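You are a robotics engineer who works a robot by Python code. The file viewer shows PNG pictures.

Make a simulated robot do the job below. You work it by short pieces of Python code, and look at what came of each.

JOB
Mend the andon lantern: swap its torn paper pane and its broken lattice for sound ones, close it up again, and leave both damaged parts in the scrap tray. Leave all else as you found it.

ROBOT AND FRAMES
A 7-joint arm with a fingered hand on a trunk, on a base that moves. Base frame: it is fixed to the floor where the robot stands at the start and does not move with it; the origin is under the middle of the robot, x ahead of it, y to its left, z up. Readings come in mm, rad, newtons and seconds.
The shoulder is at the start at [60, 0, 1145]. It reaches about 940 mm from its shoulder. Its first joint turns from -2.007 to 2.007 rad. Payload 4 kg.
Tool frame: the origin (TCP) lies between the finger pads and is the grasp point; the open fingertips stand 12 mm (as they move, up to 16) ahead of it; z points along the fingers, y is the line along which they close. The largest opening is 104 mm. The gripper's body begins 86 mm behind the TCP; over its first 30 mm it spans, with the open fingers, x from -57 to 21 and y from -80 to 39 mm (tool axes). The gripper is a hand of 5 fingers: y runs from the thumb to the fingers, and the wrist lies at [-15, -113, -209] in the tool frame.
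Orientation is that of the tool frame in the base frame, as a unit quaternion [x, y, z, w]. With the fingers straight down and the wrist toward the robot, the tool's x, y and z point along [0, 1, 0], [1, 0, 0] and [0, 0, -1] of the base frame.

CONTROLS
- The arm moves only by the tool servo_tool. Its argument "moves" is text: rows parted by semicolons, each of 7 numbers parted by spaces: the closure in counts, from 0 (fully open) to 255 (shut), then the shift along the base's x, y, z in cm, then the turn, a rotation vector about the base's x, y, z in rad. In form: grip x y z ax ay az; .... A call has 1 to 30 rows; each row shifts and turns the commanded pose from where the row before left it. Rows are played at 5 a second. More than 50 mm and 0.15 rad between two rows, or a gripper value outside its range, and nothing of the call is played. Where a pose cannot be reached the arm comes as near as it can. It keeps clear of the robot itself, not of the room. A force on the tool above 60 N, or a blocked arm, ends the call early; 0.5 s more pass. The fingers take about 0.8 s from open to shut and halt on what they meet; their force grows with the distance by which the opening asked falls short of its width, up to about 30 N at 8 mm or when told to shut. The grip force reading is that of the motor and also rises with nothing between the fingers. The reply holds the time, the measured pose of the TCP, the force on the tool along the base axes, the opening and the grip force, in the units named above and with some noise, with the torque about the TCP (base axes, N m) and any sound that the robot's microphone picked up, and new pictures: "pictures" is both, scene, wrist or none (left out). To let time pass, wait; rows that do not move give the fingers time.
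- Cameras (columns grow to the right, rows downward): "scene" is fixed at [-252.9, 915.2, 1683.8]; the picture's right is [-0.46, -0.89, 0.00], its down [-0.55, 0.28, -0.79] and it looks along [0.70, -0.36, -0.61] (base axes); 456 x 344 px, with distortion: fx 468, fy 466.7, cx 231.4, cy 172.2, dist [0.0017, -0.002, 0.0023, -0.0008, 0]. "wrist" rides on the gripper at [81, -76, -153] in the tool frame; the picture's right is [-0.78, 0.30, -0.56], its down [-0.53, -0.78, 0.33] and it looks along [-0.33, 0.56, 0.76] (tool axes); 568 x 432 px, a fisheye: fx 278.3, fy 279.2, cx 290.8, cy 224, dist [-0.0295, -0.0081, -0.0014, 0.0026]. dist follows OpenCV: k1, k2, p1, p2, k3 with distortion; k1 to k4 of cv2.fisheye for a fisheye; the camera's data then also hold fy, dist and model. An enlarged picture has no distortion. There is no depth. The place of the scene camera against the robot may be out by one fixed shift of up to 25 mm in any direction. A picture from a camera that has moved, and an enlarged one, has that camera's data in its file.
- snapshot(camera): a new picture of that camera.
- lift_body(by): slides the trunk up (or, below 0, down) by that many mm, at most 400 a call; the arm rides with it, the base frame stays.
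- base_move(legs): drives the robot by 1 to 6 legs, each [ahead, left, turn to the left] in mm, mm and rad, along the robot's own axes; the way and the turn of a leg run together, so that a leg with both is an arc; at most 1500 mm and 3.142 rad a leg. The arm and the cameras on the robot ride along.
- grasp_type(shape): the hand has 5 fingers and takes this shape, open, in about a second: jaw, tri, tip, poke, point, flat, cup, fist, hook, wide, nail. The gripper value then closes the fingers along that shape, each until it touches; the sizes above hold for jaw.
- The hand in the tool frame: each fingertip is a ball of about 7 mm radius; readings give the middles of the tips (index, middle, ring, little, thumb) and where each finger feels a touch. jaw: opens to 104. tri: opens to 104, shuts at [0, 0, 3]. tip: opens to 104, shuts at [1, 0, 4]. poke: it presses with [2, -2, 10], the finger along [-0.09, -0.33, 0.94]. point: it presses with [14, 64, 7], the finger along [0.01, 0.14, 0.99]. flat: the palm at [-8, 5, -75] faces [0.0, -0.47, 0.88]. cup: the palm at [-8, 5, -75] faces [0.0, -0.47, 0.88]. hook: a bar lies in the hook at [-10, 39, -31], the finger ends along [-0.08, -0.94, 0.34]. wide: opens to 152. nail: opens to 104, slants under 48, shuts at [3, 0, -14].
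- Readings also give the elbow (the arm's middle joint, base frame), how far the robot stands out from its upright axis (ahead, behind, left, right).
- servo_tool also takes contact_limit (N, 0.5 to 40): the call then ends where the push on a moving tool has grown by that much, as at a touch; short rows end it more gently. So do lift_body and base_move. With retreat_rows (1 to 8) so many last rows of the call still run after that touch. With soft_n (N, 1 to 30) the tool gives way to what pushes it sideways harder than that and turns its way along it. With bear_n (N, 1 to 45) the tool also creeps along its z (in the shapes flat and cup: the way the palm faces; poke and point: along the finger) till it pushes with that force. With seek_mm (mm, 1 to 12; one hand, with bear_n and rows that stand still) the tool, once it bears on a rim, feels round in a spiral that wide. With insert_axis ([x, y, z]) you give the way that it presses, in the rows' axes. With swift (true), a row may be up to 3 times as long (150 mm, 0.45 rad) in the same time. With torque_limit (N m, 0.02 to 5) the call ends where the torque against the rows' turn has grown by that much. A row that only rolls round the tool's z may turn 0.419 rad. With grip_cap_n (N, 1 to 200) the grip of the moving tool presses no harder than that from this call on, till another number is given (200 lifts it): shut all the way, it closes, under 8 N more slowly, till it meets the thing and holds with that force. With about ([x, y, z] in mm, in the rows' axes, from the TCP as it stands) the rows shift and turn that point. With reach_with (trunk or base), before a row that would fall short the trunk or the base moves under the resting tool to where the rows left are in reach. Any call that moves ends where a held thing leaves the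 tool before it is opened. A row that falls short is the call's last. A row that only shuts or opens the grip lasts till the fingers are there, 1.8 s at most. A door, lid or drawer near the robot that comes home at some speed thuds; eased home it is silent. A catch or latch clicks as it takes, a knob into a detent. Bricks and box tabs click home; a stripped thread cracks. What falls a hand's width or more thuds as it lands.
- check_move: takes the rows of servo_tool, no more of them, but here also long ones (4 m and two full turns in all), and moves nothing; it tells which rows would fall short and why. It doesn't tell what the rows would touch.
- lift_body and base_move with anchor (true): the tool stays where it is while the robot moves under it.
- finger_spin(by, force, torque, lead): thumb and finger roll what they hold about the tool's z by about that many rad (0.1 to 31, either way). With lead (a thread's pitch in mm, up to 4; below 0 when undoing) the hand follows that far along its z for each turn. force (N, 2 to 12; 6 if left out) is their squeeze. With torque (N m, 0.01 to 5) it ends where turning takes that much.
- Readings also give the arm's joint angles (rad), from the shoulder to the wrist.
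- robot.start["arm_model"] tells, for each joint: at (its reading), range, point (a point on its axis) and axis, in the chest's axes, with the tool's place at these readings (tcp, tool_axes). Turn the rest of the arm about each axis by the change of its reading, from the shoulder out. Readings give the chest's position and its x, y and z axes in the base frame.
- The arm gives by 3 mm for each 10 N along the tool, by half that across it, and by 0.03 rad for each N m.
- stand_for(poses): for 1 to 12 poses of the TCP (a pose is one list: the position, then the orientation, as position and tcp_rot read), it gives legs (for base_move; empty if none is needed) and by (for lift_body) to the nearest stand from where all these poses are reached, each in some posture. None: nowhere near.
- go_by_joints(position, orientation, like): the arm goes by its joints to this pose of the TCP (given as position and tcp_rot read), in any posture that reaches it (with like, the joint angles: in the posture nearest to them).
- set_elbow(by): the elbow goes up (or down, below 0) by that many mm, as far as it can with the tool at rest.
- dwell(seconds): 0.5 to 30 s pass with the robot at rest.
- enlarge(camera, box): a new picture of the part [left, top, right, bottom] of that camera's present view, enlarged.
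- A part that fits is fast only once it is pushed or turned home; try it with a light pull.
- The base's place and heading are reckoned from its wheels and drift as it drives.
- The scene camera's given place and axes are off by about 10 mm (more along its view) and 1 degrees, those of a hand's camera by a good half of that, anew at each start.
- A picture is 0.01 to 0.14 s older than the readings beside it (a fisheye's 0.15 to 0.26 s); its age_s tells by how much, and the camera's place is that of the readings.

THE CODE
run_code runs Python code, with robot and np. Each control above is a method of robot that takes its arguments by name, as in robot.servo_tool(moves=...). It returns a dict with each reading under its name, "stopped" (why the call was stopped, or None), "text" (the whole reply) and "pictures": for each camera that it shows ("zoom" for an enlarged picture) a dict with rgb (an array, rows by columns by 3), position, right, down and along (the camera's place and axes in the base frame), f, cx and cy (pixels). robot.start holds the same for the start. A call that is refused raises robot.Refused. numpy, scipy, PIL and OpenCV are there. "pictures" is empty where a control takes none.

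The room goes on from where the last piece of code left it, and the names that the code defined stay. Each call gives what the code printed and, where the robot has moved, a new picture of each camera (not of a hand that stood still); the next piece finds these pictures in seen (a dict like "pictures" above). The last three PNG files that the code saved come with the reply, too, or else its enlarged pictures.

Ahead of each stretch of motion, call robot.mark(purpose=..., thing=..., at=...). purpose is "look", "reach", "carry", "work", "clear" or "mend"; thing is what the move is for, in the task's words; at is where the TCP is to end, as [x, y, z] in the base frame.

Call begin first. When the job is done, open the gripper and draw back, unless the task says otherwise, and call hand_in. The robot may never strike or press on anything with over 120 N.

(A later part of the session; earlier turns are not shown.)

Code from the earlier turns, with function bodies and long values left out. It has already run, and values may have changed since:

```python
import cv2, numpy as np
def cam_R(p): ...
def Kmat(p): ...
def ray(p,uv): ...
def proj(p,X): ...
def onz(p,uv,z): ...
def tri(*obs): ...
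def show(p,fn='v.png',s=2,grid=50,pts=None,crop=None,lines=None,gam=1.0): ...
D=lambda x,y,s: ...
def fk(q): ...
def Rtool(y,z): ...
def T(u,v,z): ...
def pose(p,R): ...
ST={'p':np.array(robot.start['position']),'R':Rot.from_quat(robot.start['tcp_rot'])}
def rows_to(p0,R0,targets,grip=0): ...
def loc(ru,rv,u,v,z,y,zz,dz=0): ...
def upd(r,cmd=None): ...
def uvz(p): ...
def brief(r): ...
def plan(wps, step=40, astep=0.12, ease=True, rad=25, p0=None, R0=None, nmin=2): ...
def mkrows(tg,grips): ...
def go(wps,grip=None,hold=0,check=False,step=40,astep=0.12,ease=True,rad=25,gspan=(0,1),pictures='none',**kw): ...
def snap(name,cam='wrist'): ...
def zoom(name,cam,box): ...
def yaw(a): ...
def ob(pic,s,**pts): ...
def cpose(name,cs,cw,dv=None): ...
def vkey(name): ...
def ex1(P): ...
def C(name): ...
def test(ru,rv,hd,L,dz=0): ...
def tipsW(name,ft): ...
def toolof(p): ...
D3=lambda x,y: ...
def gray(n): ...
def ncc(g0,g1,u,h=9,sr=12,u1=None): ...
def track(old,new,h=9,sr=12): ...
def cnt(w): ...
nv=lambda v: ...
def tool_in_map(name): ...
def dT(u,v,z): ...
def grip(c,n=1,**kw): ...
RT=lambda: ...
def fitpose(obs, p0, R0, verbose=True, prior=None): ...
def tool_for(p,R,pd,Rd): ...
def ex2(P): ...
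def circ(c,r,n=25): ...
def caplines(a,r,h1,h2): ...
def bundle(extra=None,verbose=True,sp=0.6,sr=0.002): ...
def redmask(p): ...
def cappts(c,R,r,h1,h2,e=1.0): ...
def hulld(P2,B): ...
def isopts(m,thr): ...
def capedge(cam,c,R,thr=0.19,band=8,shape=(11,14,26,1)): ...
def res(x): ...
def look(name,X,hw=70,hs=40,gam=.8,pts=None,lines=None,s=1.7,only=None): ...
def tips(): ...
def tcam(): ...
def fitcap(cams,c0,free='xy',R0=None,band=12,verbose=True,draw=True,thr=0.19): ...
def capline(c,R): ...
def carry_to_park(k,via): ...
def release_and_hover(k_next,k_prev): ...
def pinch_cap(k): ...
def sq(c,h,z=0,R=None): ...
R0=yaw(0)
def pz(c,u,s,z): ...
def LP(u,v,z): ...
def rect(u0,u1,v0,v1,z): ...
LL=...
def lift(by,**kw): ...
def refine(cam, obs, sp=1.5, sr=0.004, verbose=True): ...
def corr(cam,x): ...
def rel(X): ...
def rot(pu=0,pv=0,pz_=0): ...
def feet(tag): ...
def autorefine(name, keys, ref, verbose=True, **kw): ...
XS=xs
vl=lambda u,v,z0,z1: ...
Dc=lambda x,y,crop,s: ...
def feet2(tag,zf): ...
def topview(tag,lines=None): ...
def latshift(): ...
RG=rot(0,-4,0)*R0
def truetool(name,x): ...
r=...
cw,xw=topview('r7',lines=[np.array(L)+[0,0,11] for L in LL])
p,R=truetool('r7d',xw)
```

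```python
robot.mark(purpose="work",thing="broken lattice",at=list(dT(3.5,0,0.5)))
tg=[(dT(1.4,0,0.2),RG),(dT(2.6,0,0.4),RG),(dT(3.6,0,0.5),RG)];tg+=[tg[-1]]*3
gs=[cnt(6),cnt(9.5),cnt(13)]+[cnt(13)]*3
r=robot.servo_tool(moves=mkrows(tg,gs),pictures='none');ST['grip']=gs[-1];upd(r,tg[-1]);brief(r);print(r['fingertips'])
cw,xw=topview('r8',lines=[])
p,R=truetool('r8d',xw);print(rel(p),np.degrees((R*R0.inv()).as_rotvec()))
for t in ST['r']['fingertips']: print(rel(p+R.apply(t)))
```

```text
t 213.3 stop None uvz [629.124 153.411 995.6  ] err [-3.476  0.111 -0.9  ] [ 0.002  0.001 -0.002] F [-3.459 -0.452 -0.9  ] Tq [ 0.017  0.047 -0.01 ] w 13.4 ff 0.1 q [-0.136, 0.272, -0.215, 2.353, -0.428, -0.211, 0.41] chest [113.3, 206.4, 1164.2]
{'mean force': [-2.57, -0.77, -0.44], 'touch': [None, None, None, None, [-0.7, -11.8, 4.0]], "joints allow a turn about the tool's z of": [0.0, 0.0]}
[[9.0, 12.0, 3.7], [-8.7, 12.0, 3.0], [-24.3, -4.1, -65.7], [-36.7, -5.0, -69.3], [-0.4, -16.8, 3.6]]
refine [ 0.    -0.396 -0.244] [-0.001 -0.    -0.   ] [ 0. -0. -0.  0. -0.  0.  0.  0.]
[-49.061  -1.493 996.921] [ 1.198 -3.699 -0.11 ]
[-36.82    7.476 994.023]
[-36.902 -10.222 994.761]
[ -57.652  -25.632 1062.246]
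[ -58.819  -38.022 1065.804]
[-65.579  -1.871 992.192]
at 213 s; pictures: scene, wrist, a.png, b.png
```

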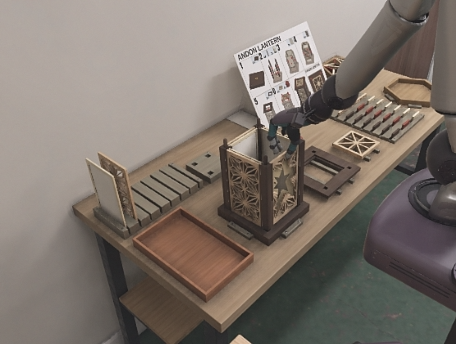

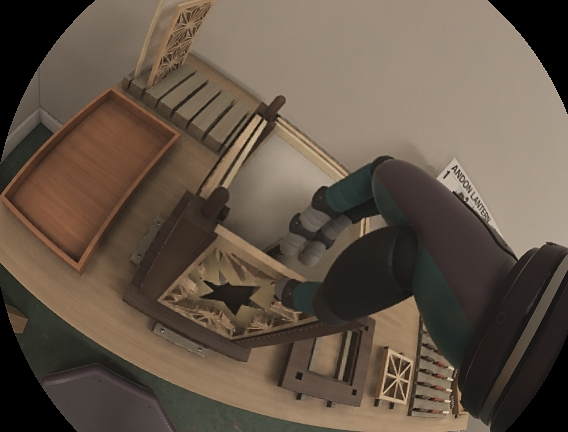

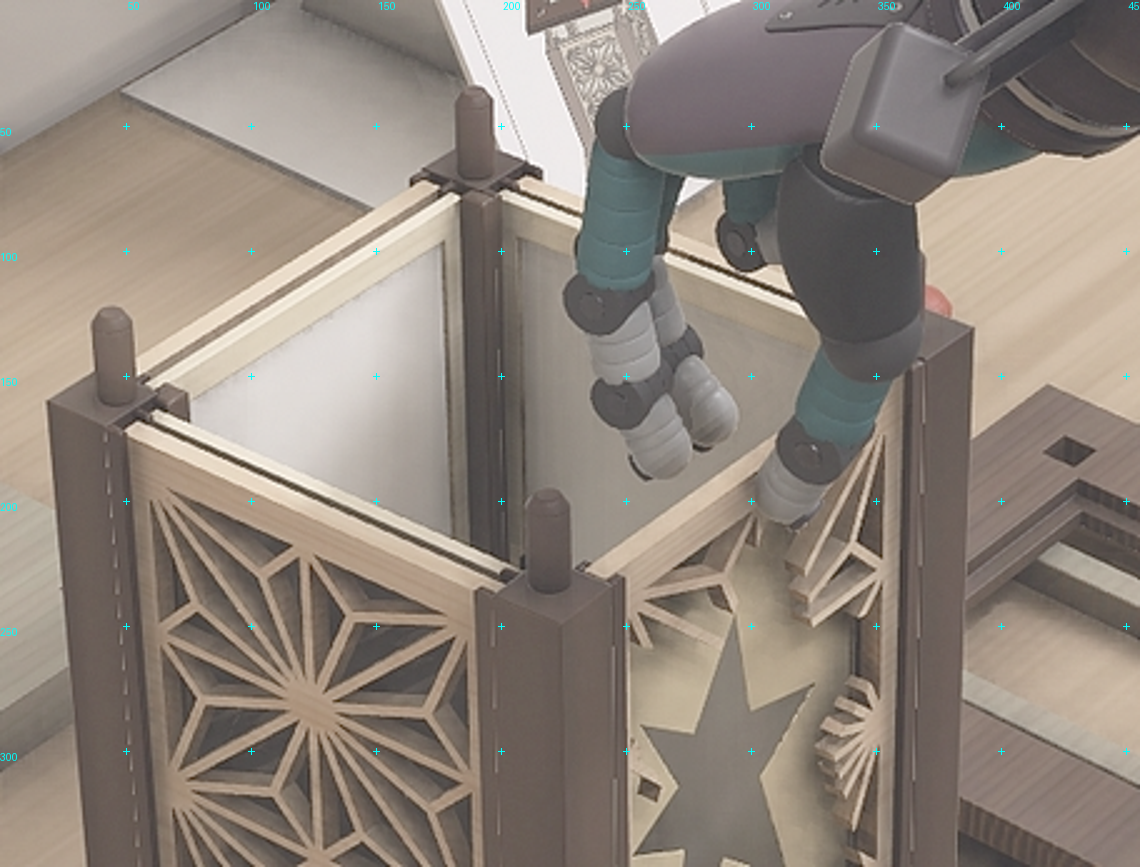

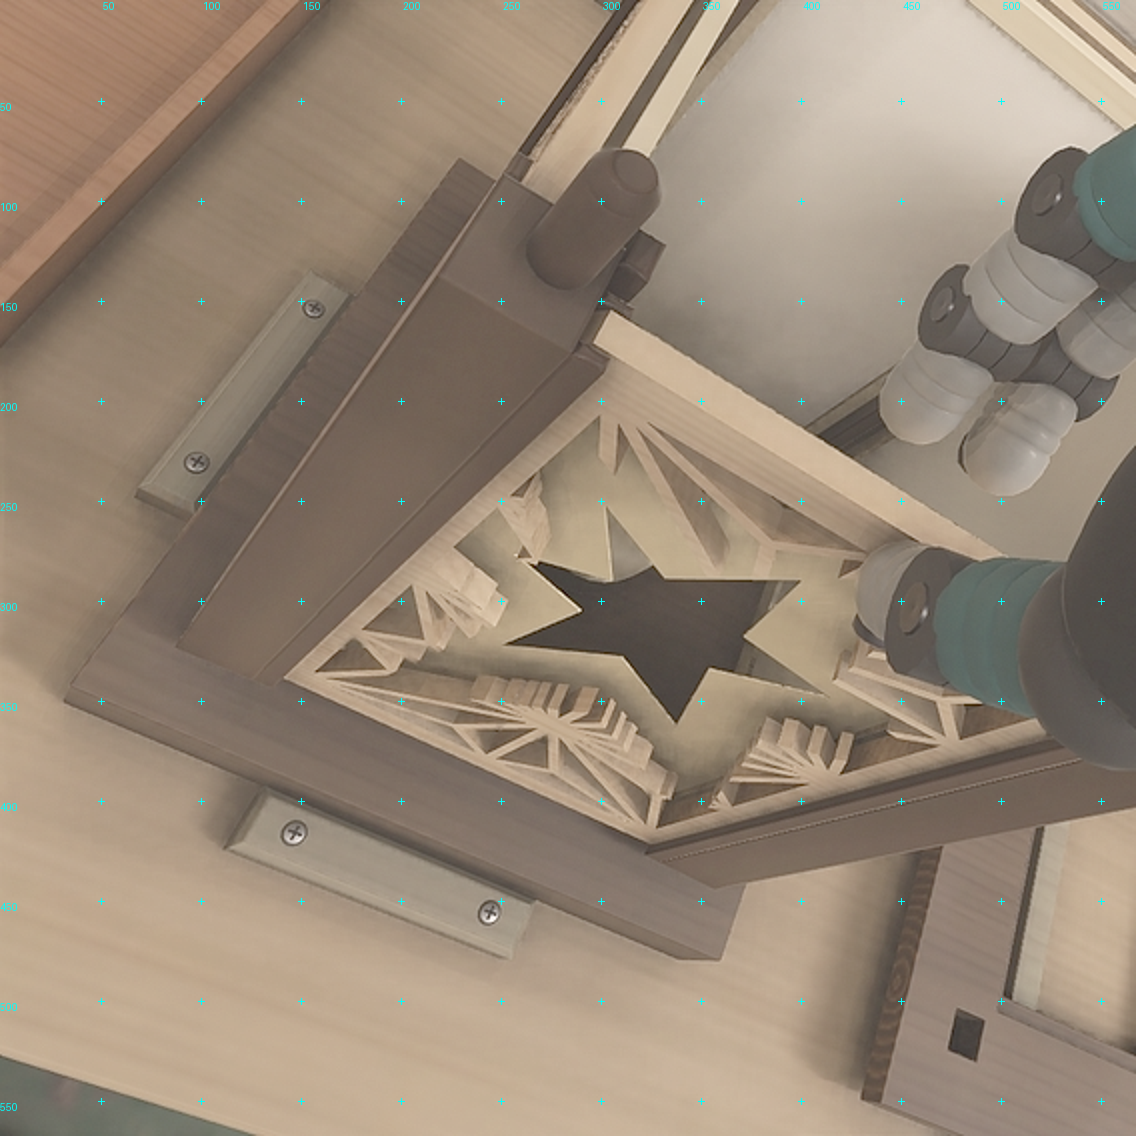

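```python
cs=corr(C('r8t'),XS)
for z in [993,995,997]:
    print(z,[rel(onz(cw,D(*q,2),z)) for q in [(593,340),(610,312),(900,520),(900,487)]],[rel(onz(cs,D(*q,2.5),z)) for q in [(610,580),(700,513),(700,497)]])
Ln=[rect(-60,-54,56,-56,995.5)]
show(cs,'a.png',s=6,crop=(200,140,400,270),gam=.6,grid=0,lines=Ln);show(cw,'b.png',s=4,crop=(250,100,540,330),gam=.6,grid=0,lines=Ln)
```

```text
993 [array([-58.85,  56.49, 993.  ]), array([-53.721,  56.326, 993.   ]), array([-57.854,   3.692, 993.   ]), array([-52.945,   5.403, 993.   ])] [array([-59.365,  53.42 , 993.   ]), array([-58.823,  20.169, 993.   ]), array([-55.023,  15.249, 993.   ])]
995 [array([-59.998,  56.791, 995.   ]), array([-54.941,  56.63 , 995.   ]), array([-59.015,   4.733, 995.   ]), array([-54.175,   6.42 , 995.   ])] [array([-60.993,  55.582, 995.   ]), array([-60.452,  22.43 , 995.   ]), array([-56.664,  17.526, 995.   ])]
997 [array([-61.146,  57.093, 997.   ]), array([-56.16 ,  56.933, 997.   ]), array([-60.177,   5.775, 997.   ]), array([-55.406,   7.437, 997.   ])] [array([-62.621,  57.744, 997.   ]), array([-62.082,  24.692, 997.   ]), array([-58.304,  19.802, 997.   ])]
at 213 s; pictures: a.png, b.png
```

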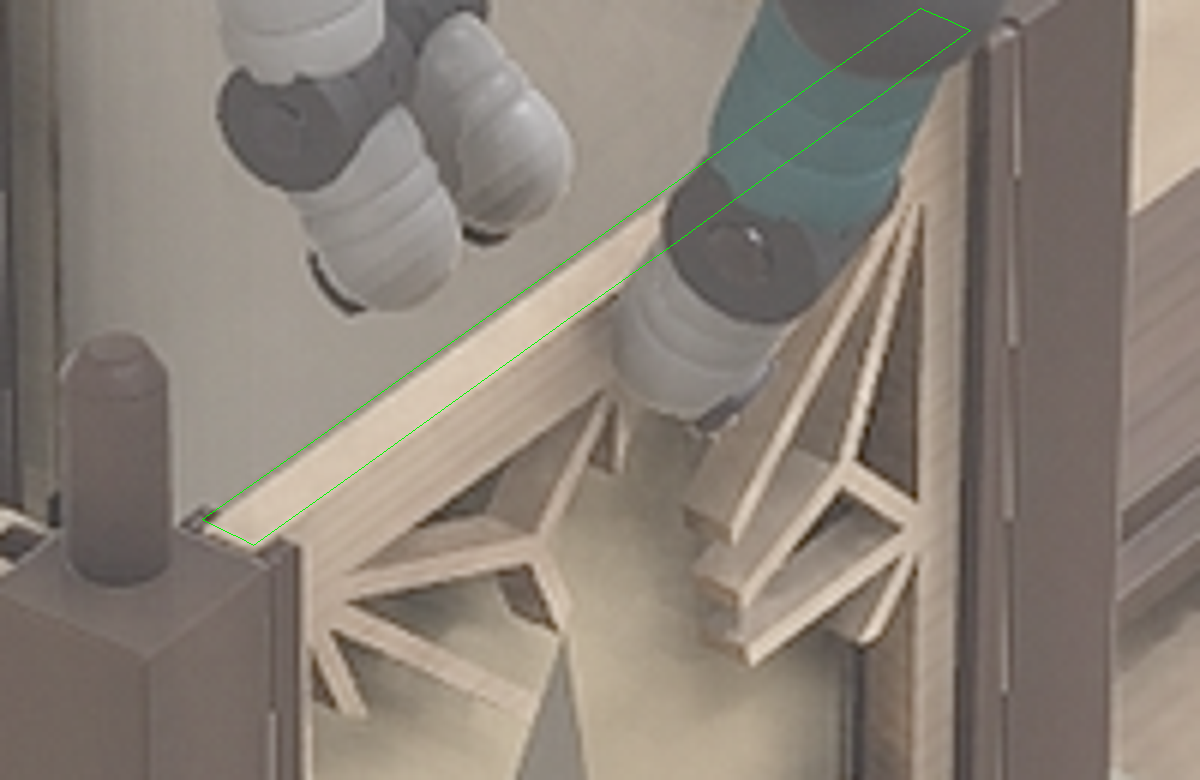

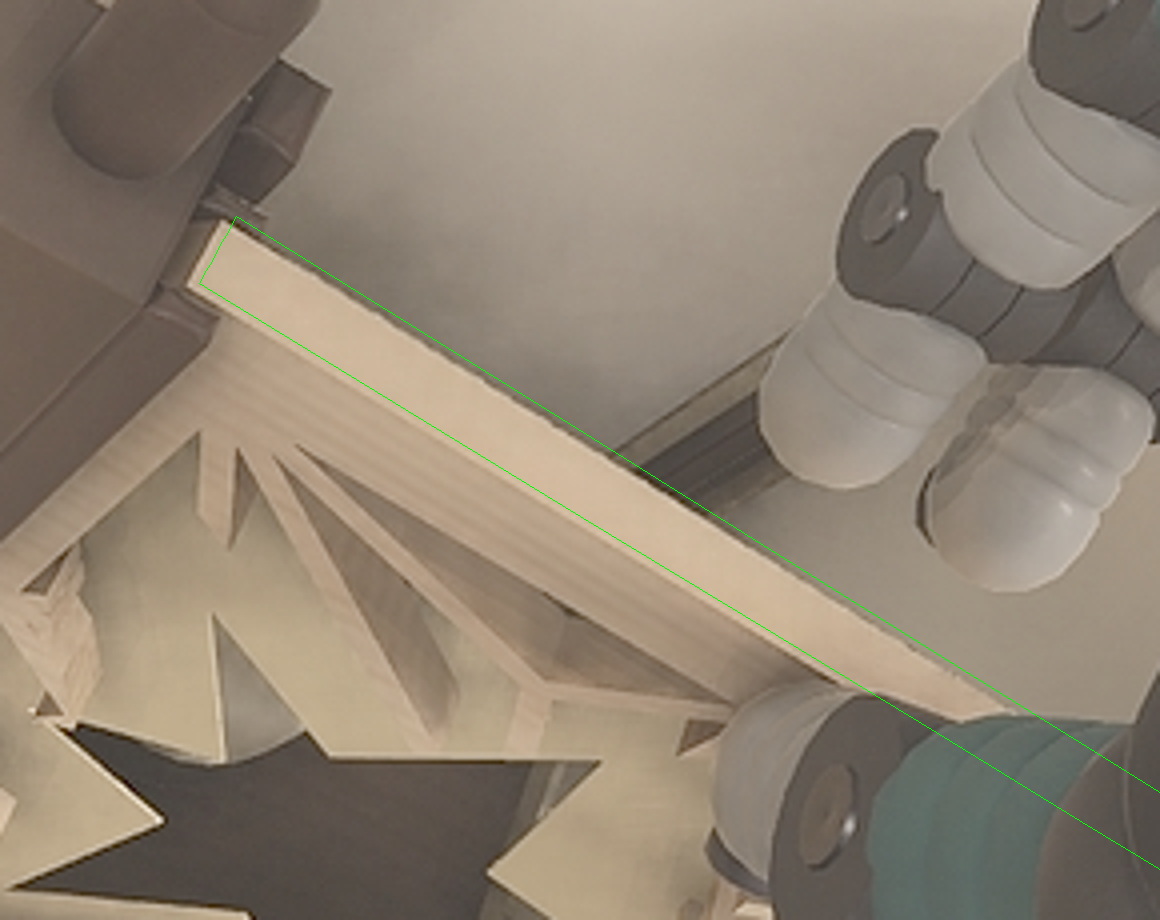

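```python
robot.mark(purpose="reach",thing="broken lattice",at=list(dT(-7,0,-0.7)))
r=grip(255,2,grip_cap_n=3)
print(r['text'])
```

```text
t 218.7 stop None uvz [629.124 153.411 995.5  ] err [-3.476  0.111 -1.   ] [ 0.002  0.001 -0.002] F [-4.068  0.512 -0.8  ] Tq [-0.003 -0.009  0.04 ] w 6.6 ff 2.4 q [-0.136, 0.274, -0.215, 2.353, -0.428, -0.213, 0.408] chest [113.3, 206.4, 1164.2]
{'mean force': [-3.42, -1.24, -0.69], 'touch': [None, None, None, None, [0.2, -12.3, 4.5]], "joints allow a turn about the tool's z of": [0.0, 0.0]}
[[7.8, 3.9, 2.7], [-8.6, 6.1, 3.2], [-24.5, -5.3, -60.9], [-36.3, -6.4, -66.6], [0.8, -18.3, 3.2]]
time_s: 218.7
position: [539.6, 358.0, 995.5]
tcp_rot: [0.575, 0.817, 0.029, 0.019]
ft_force: [-4.0, -0.9, -0.8]
mean force: [-3.42, -1.24, -0.69]
wrist_torque: [0.0, -0.01, 0.04]
grip_width: 6.6
finger_force: 2.4
shape: tri
fingertips: [[7.8, 3.9, 2.7], [-8.6, 6.1, 3.2], [-24.5, -5.3, -60.9], [-36.3, -6.4, -66.6], [0.8, -18.3, 3.2]]
touch: [-, -, -, -, [0.2, -12.3, 4.5]]
joint angles: [-0.136, 0.274, -0.215, 2.353, -0.428, -0.213, 0.408]
elbow: [254.2, 270.0, 1503.0]
joints allow a turn about the tool's z of: [0.0, 0.0]
trunk travel left (down, up): [-745.0, 245.0]
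robot x, y, heading: [110.4, 205.1, 0.351]
stands out: [500.0, 276.0, 281.0, 276.0]
chest position: [113.3, 206.4, 1164.2]
chest axes: [[0.939, 0.3438, -0.0005], [-0.3438, 0.939, -0.0007], [0.0002, 0.0008, 1.0]]
at 219 s; pictures: scene, wrist
```

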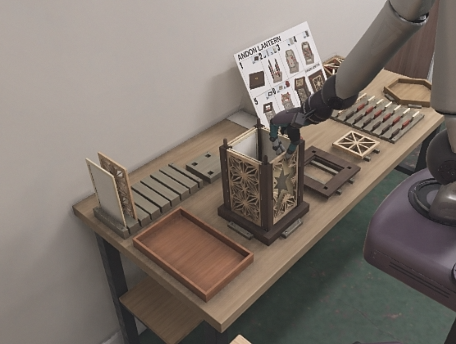

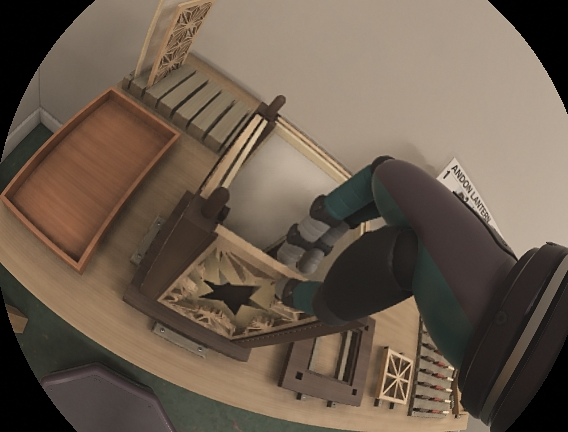

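```python
for i in range(4):
    r=go([(dT(-3.0,0,-0.5 if i==0 else 0),RG)],hold=3,step=0.75,ease=False)
    print(r['fingertips'])
    t=r.get('touch')
    if r['stopped'] or t is None or (t[0] is not None and t[1] is not None): break
cw,xw=topview('r9',lines=[])
p,R=truetool('r9d',xw);print(rel(p),np.degrees((R*R0.inv()).as_rotvec()))
for t in ST['r']['fingertips']: print(rel(p+R.apply(t)))
```

```text
t 222.6 stop None uvz [627.878 152.904 995.   ] err [-1.722 -0.396 -1.   ] [ 0.001 -0.     0.   ] F [-3.409  0.275  0.8  ] Tq [-0.032  0.001  0.01 ] w 6.5 ff 3.3 q [-0.141, 0.272, -0.222, 2.36, -0.421, -0.222, 0.401] chest [113.4, 206.4, 1164.2]
{'mean force': [-2.96, -1.08, 0.44], 'touch': [None, None, None, None, [0.3, -10.1, 4.0]], "joints allow a turn about the tool's z of": [0.0, -5.934]}
[[7.8, 3.9, 2.7], [-8.6, 6.1, 3.2], [-24.5, -5.3, -60.9], [-36.3, -6.4, -66.6], [0.7, -16.0, 3.2]]
t 224.5 stop None uvz [625.965 152.319 995.9  ] err [-0.635 -0.981 -0.1  ] [ 0.001 -0.     0.   ] F [-1.359  0.065  0.5  ] Tq [ 0.003  0.009 -0.03 ] w 5.4 ff 2.3 q [-0.145, 0.269, -0.225, 2.368, -0.417, -0.225, 0.398] chest [113.6, 206.5, 1164.2]
{'mean force': [-1.48, -0.76, 0.32], 'touch': [[7.8, 1.3, 7.5], [-5.8, 1.5, 10.2], None, None, [-0.2, -7.7, 3.8]], "joints allow a turn about the tool's z of": [0.0, 0.0]}
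[[7.8, 3.9, 2.7], [-8.3, 4.7, 3.5], [-24.5, -5.3, -60.9], [-36.3, -6.4, -66.6], [-0.5, -14.5, 2.9]]
refine [ 0.961 -0.664 -0.684] [-0.002 -0.002  0.001] [-0.  -0.1  0.1 -0.1 -0.   0.2 -0.  -0. ]
[-53.572  -1.41  995.851] [ 1.21  -3.788 -0.098]
[-49.48    6.376 993.408]
[-48.656  -9.727 992.707]
[ -63.123  -25.74  1056.3  ]
[ -64.637  -37.524 1061.939]
[-67.837  -1.895 991.955]
at 225 s; pictures: scene, wrist, a.png, b.png
```

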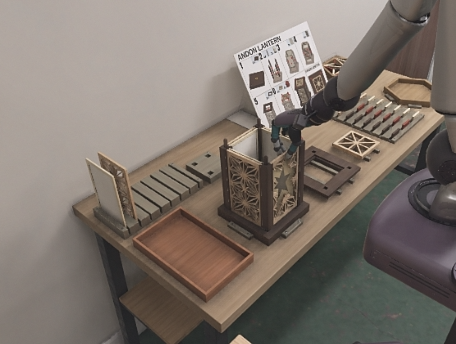

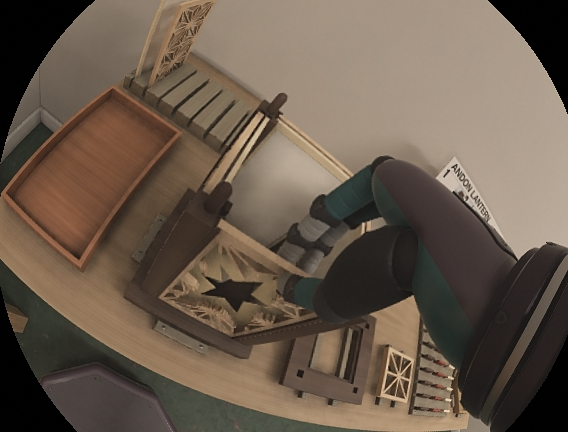

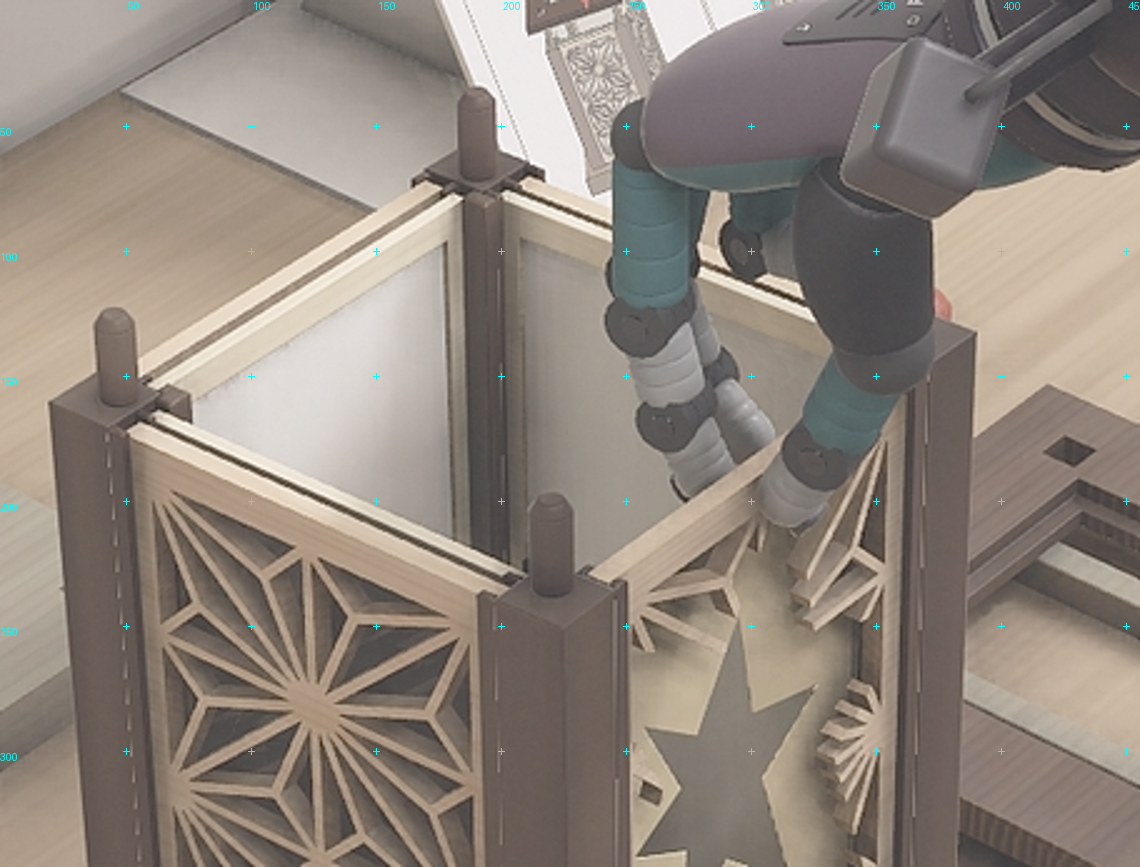

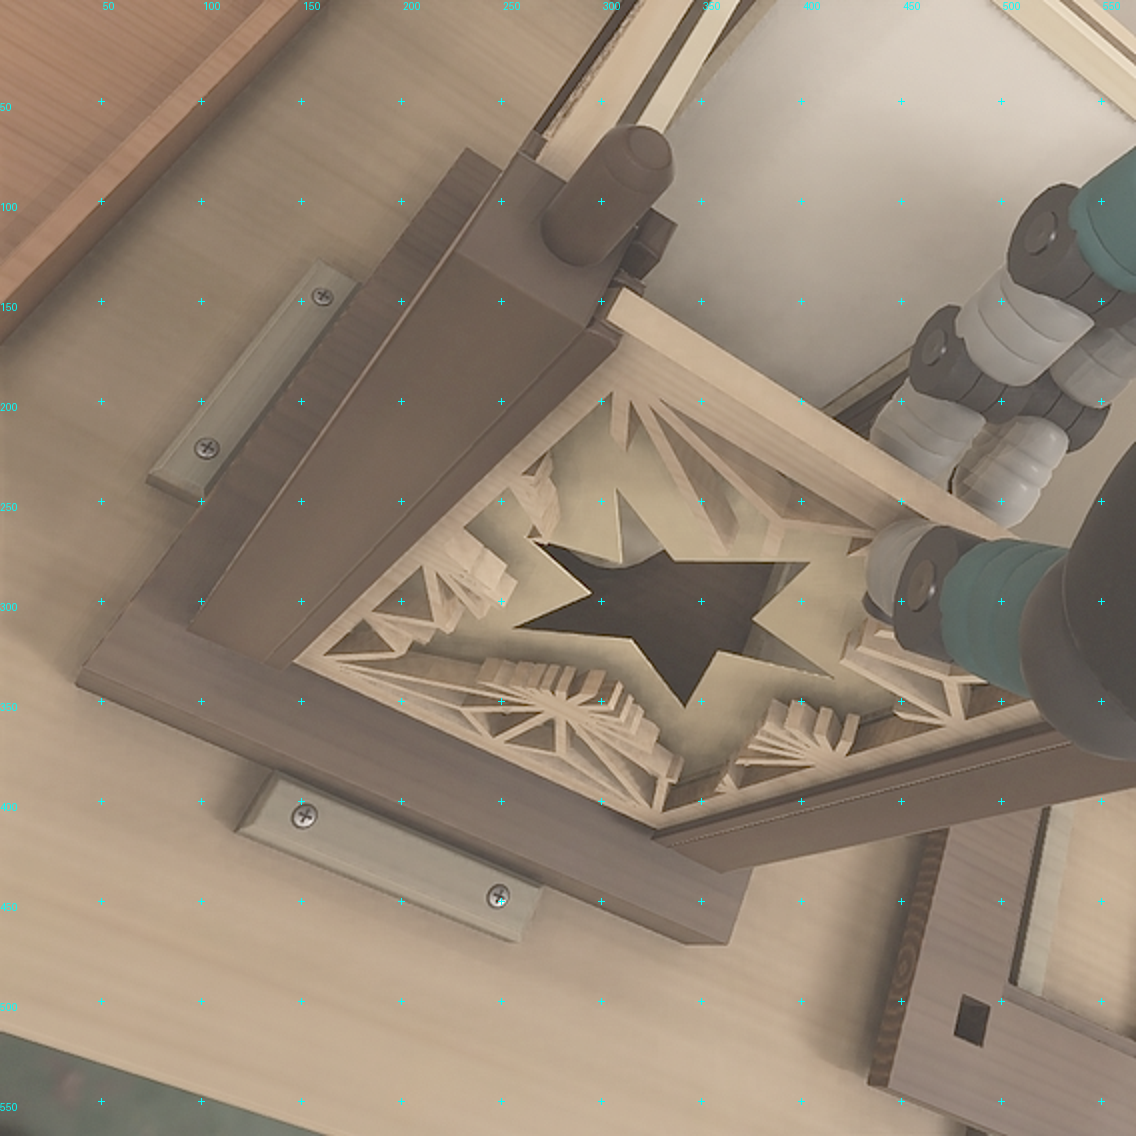

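```python
r=go([(dT(-2.5,0,0.8),RG)],hold=4,step=0.7,ease=False)
print(r['fingertips'])
cw,xw=topview('r10',lines=[])
p,R=truetool('r10d',xw);print(rel(p),np.degrees((R*R0.inv()).as_rotvec()))
for t in ST['r']['fingertips']: print(rel(p+R.apply(t)))
```

```text
t 226.1 stop stopped in row 6: the held thing left the tool; the commanded pose is now the measured one uvz [623.638 154.117 998.1  ] err [0. 0. 0.] [0. 0. 0.] F [-0.154  0.162  1.   ] Tq [ 0.007  0.019 -0.01 ] w 0.3 ff 3.0 q [-0.148, 0.26, -0.229, 2.375, -0.415, -0.222, 0.394] chest [113.7, 206.5, 1164.2]
{'mean force': [-0.63, -0.66, 0.79], 'touch': [None, [-4.0, 0.5, 9.0], None, None, [0.8, -8.0, 9.4]], "joints allow a turn about the tool's z of": [0.0, 0.0], 'stopped in row 6': 'the held thing left the tool; the commanded pose is now the measured one'}
[[7.5, 1.6, 4.2], [-8.3, 3.9, 3.1], [-24.5, -5.3, -60.9], [-36.3, -6.4, -66.6], [0.4, -9.5, 2.1]]
refine [ 0.128 -0.104  0.004] [-0.001 -0.     0.002] [-0.  -0.   0.2 -0.  -0.1  0.1 -0.  -0. ]
[-55.791  -1.456 996.695] [ 1.338 -3.665 -0.079]
[-53.898   6.042 992.616]
[-51.7    -9.761 993.865]
[ -65.256  -25.961 1057.086]
[ -66.758  -37.76  1062.695]
[-65.125  -1.043 993.954]
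at 226 s; pictures: scene, wrist, a.png, b.png
```

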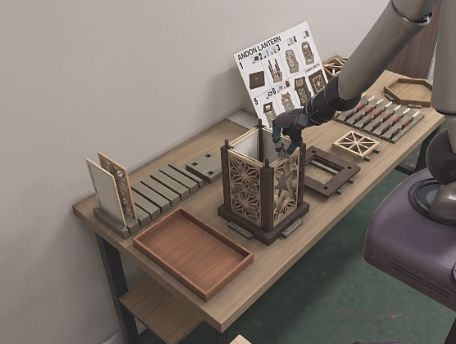

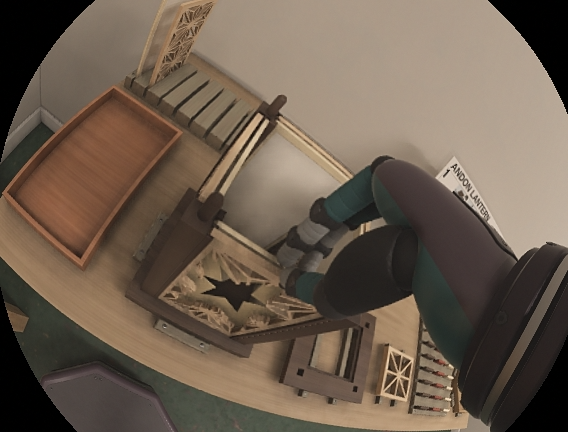

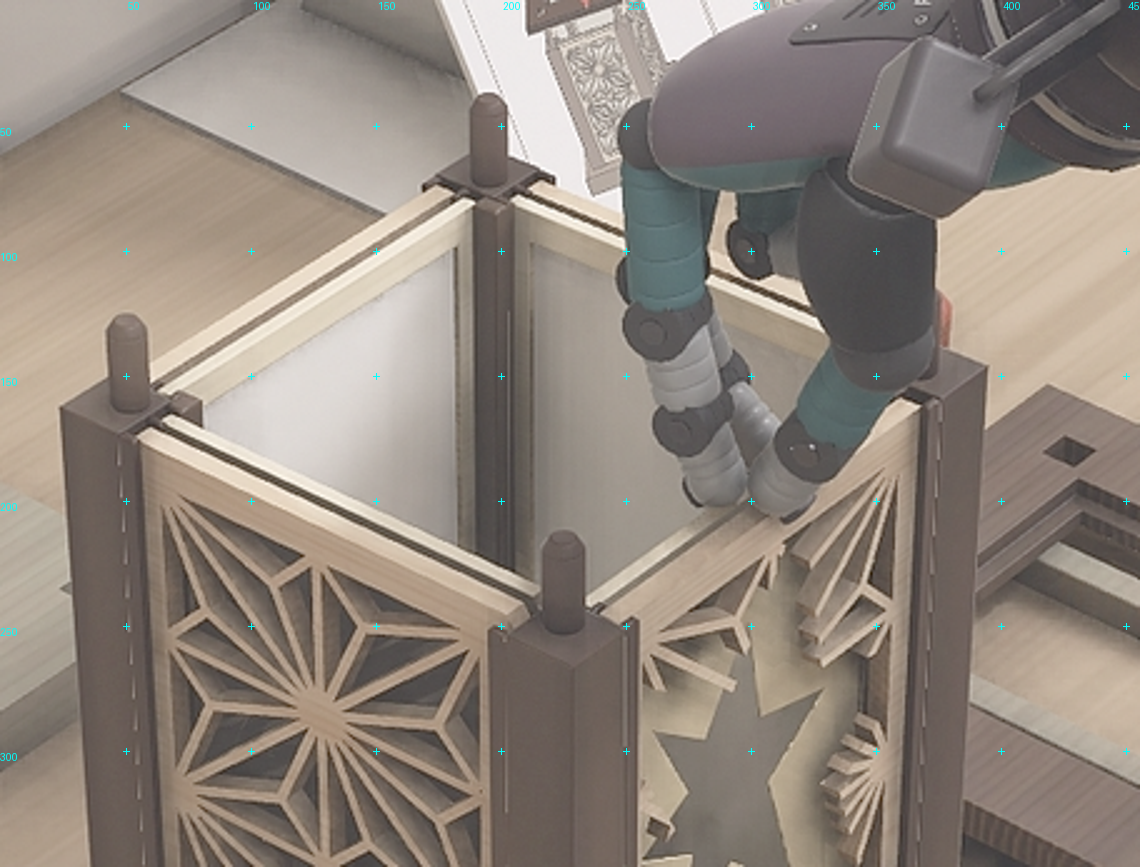

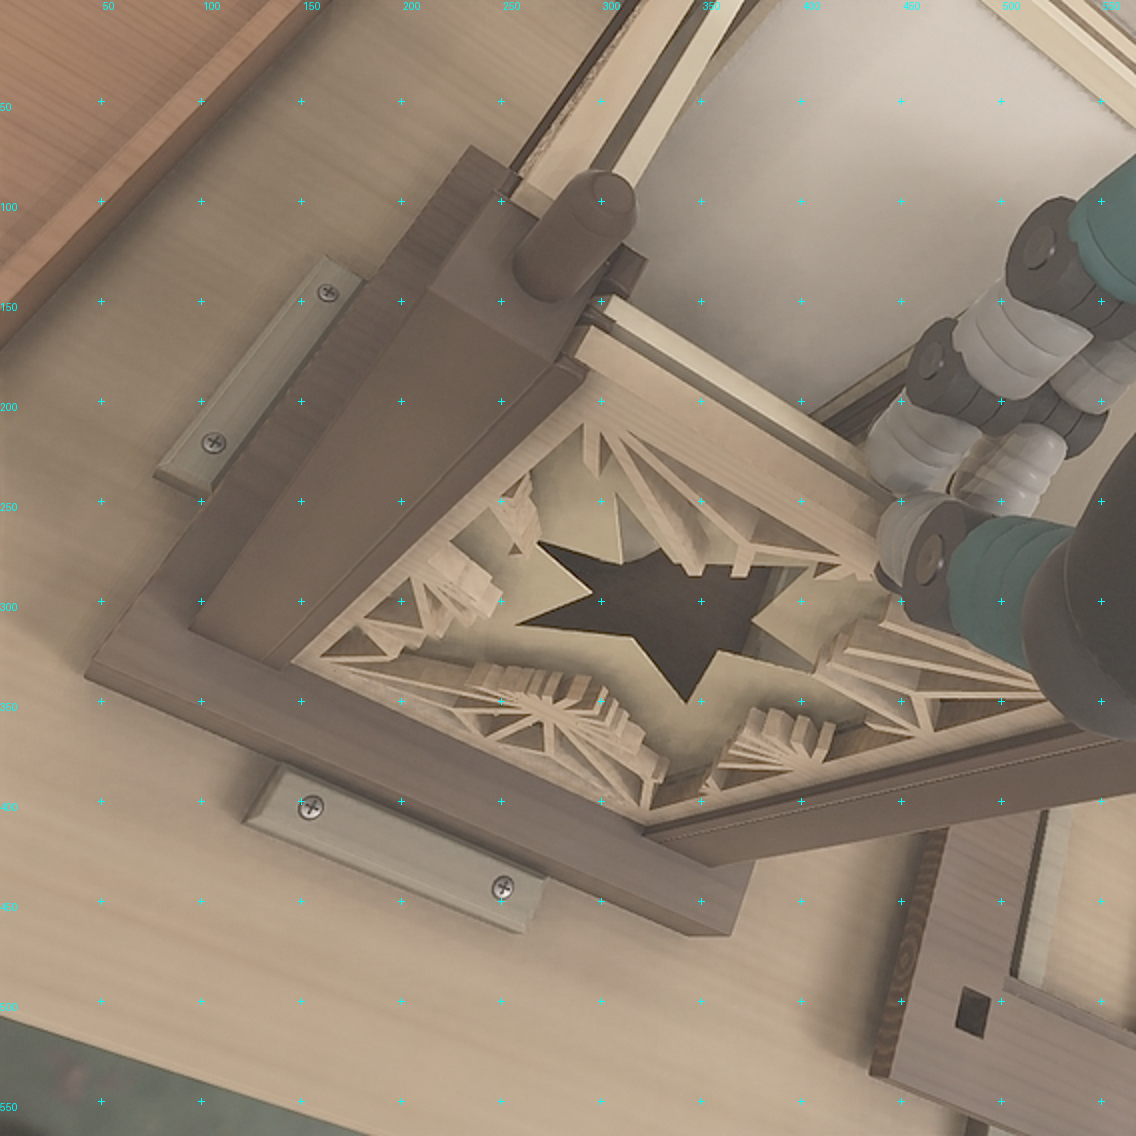

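```python
RG=rot(-2,-8,0)*R0
robot.mark(purpose="mend",thing="broken lattice",at=list(T(612.3,153.3,985.0)))
go([(T(616,153.3,999),ST['cR']),(T(612.5,153.3,1001),RG),(T(612.3,153.3,985),RG)],check=True,step=5,ease=False,rad=1)
r=go([(T(616,153.3,999.5),ST['cR'])],step=3,ease=False)
r=go([(T(612.8,153.3,1001.5),RG)],grip=cnt(18),hold=1,step=4,astep=0.03,ease=False)
r=go([(T(612.3,153.3,985.3),RG)],hold=2,step=6,ease=False,contact_limit=3)
cw,xw=topview('r11')
p,R=truetool('r11d',xw);print(rel(p),np.degrees(uvz((R*R0.inv()).as_rotvec())))
for t in ST['r']['fingertips']: print(rel(p+R.apply(t)))
```

```text
6 rows: every row is in reach
t 227.2 stop None uvz [617.592 152.685 998.   ] err [ 1.592 -0.615 -1.5  ] [ 0.002 -0.004  0.001] F [0.802 0.455 0.1  ] Tq [0.029 0.021 0.   ] w 0.1 ff 2.4 q [-0.148, 0.239, -0.232, 2.396, -0.414, -0.223, 0.389] chest [113.8, 206.6, 1164.2]
{"joints allow a turn about the tool's z of": [0.0, 0.0]}
t 228.5 stop None uvz [ 612.957  150.744 1002.2  ] err [ 0.157 -2.556  0.7  ] [-0.001  0.002 -0.   ] F [ 0.214 -0.29  -0.3  ] Tq [ 0.009 -0.003  0.   ] w 18.2 ff 0.0 q [-0.304, 0.239, -0.368, 2.452, -0.222, -0.33, 0.213] chest [113.7, 206.6, 1164.2]
{"joints allow a turn about the tool's z of": [0.0, -5.934]}
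t 229.7 stop None uvz [612.826 151.855 984.   ] err [ 0.526 -1.445 -1.3  ] [ 0.001  0.002 -0.   ] F [-0.206  0.606  0.7  ] Tq [-0.003 -0.009 -0.02 ] w 18.3 ff 0.0 q [-0.29, 0.309, -0.36, 2.459, -0.22, -0.403, 0.222] chest [113.8, 206.7, 1164.2]
{'mean force': [0.16, -0.13, -0.06], "joints allow a turn about the tool's z of": [0.524, -5.934]}
refine [-0.274 -0.449  0.128] [-0.002  0.     0.001] [-0.1  0.   0.1 -0.  -0.  -0.   0.   0. ]
[-67.29   -2.602 984.702] [-2.116 -7.777 -0.069]
[-50.714   6.125 981.491]
[-50.576 -11.137 982.86 ]
[ -81.335  -25.672 1038.989]
[ -83.637  -36.101 1046.335]
[-84.209  -2.44  979.254]
at 230 s; pictures: scene, wrist, a.png, b.png
```

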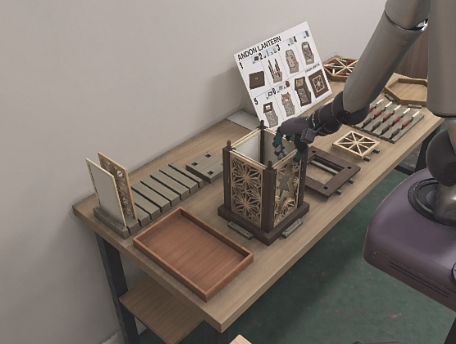

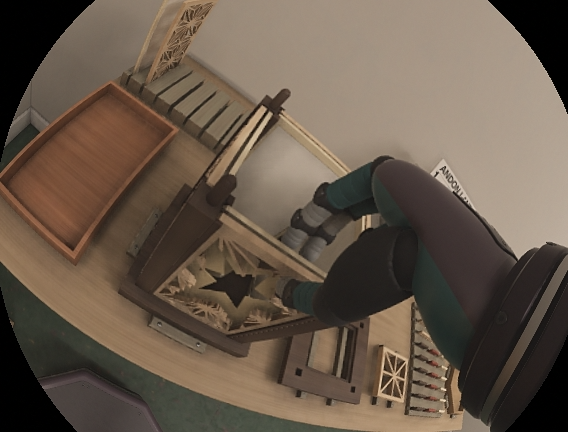

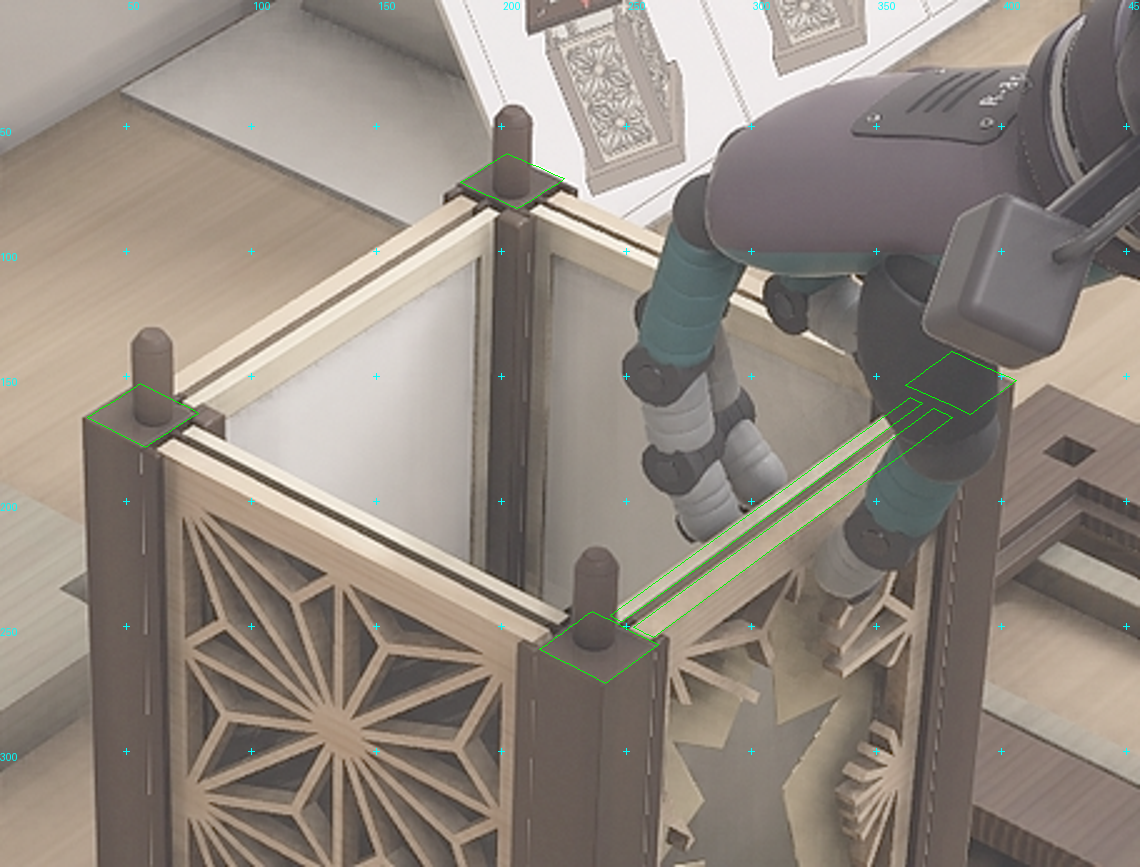

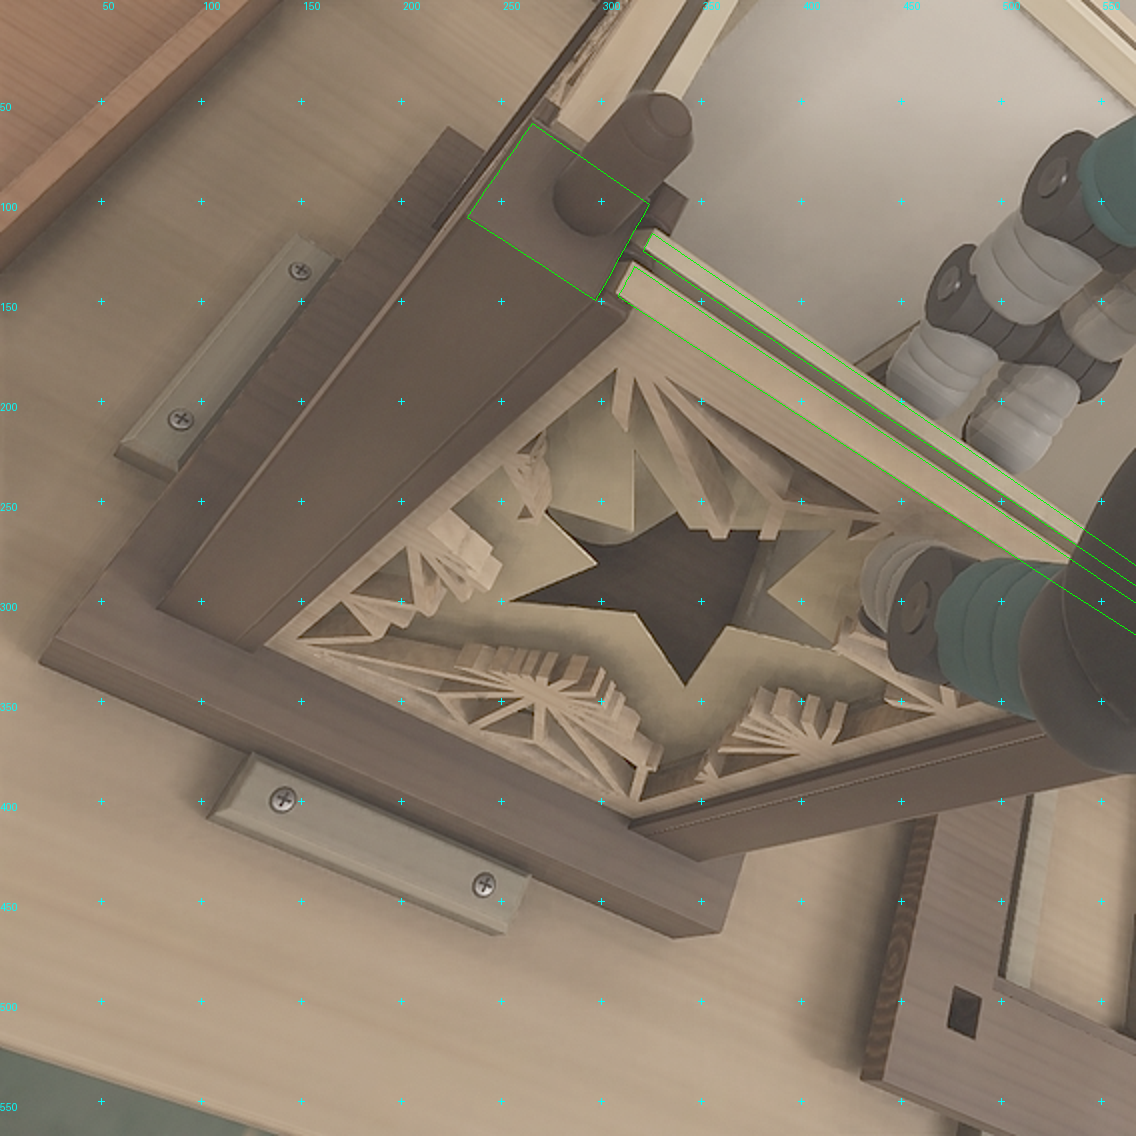

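```python
robot.mark(purpose="work",thing="broken lattice",at=list(T(612.3,153.3,998.2)))
r=grip(255,1,grip_cap_n=6)
r=go([(T(612.3,154.0,998.0),RG)],hold=3,step=4,ease=False)
print(r['fingertips'])
cw,xw=topview('r12',lines=[np.array(L)+[0,0,13] for L in LL])
p,R=truetool('r12d',xw);print(rel(p),np.degrees(uvz((R*R0.inv()).as_rotvec())))
for t in ST['r']['fingertips']: print(rel(p+R.apply(t)))
```

```text
t 234.9 stop None uvz [612.92  151.821 983.9  ] err [ 0.62  -1.479 -1.4  ] [-0.003  0.003 -0.002] F [ 0.172 -0.7   -0.3  ] Tq [0.023 0.034 0.03 ] w 7.7 ff 6.3 q [-0.29, 0.309, -0.36, 2.457, -0.22, -0.403, 0.222] chest [113.8, 206.7, 1164.2]
{'mean force': [-0.09, 0.01, -0.53], 'touch': [[8.8, 4.9, 2.9], [-9.0, 4.1, 3.0], None, None, [-0.2, -7.2, 4.8]], "joints allow a turn about the tool's z of": [0.524, -5.934]}
[[9.5, 9.8, 3.5], [-8.8, 10.2, 3.3], [-25.0, -5.1, -66.7], [-36.7, -4.7, -71.5], [-0.2, -13.4, 3.3]]
t 236.6 stop None uvz [611.855 154.758 997.6  ] err [-0.445  0.758 -0.4  ] [-0.     0.003 -0.002] F [ 0.206 -0.606 -1.   ] Tq [0.035 0.009 0.   ] w 7.7 ff 6.0 q [-0.307, 0.251, -0.368, 2.456, -0.208, -0.342, 0.206] chest [113.8, 206.6, 1164.2]
{'mean force': [0.0, 0.0, -1.41], 'touch': [[8.9, 5.4, 3.4], [-8.6, 4.3, 3.0], None, None, [0.3, -7.3, 3.5]], "joints allow a turn about the tool's z of": [0.524, -5.934]}
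[[9.5, 9.8, 3.5], [-8.8, 10.2, 3.3], [-25.0, -5.1, -66.7], [-36.7, -4.7, -71.5], [-0.2, -13.4, 3.3]]
refine [-0.327 -1.028  0.163] [-0.003 -0.     0.   ] [-0.1  0.1  0.1 -0.1 -0.  -0.   0.1  0. ]
[-67.43   -0.279 996.952] [-2.237 -7.802 -0.082]
[-57.207   9.089 994.448]
[-56.912  -9.188 995.411]
[ -81.635  -22.665 1063.261]
[ -81.937  -34.168 1068.522]
[-80.259  -0.624 991.873]
at 238 s; pictures: scene, wrist, a.png, b.png
```

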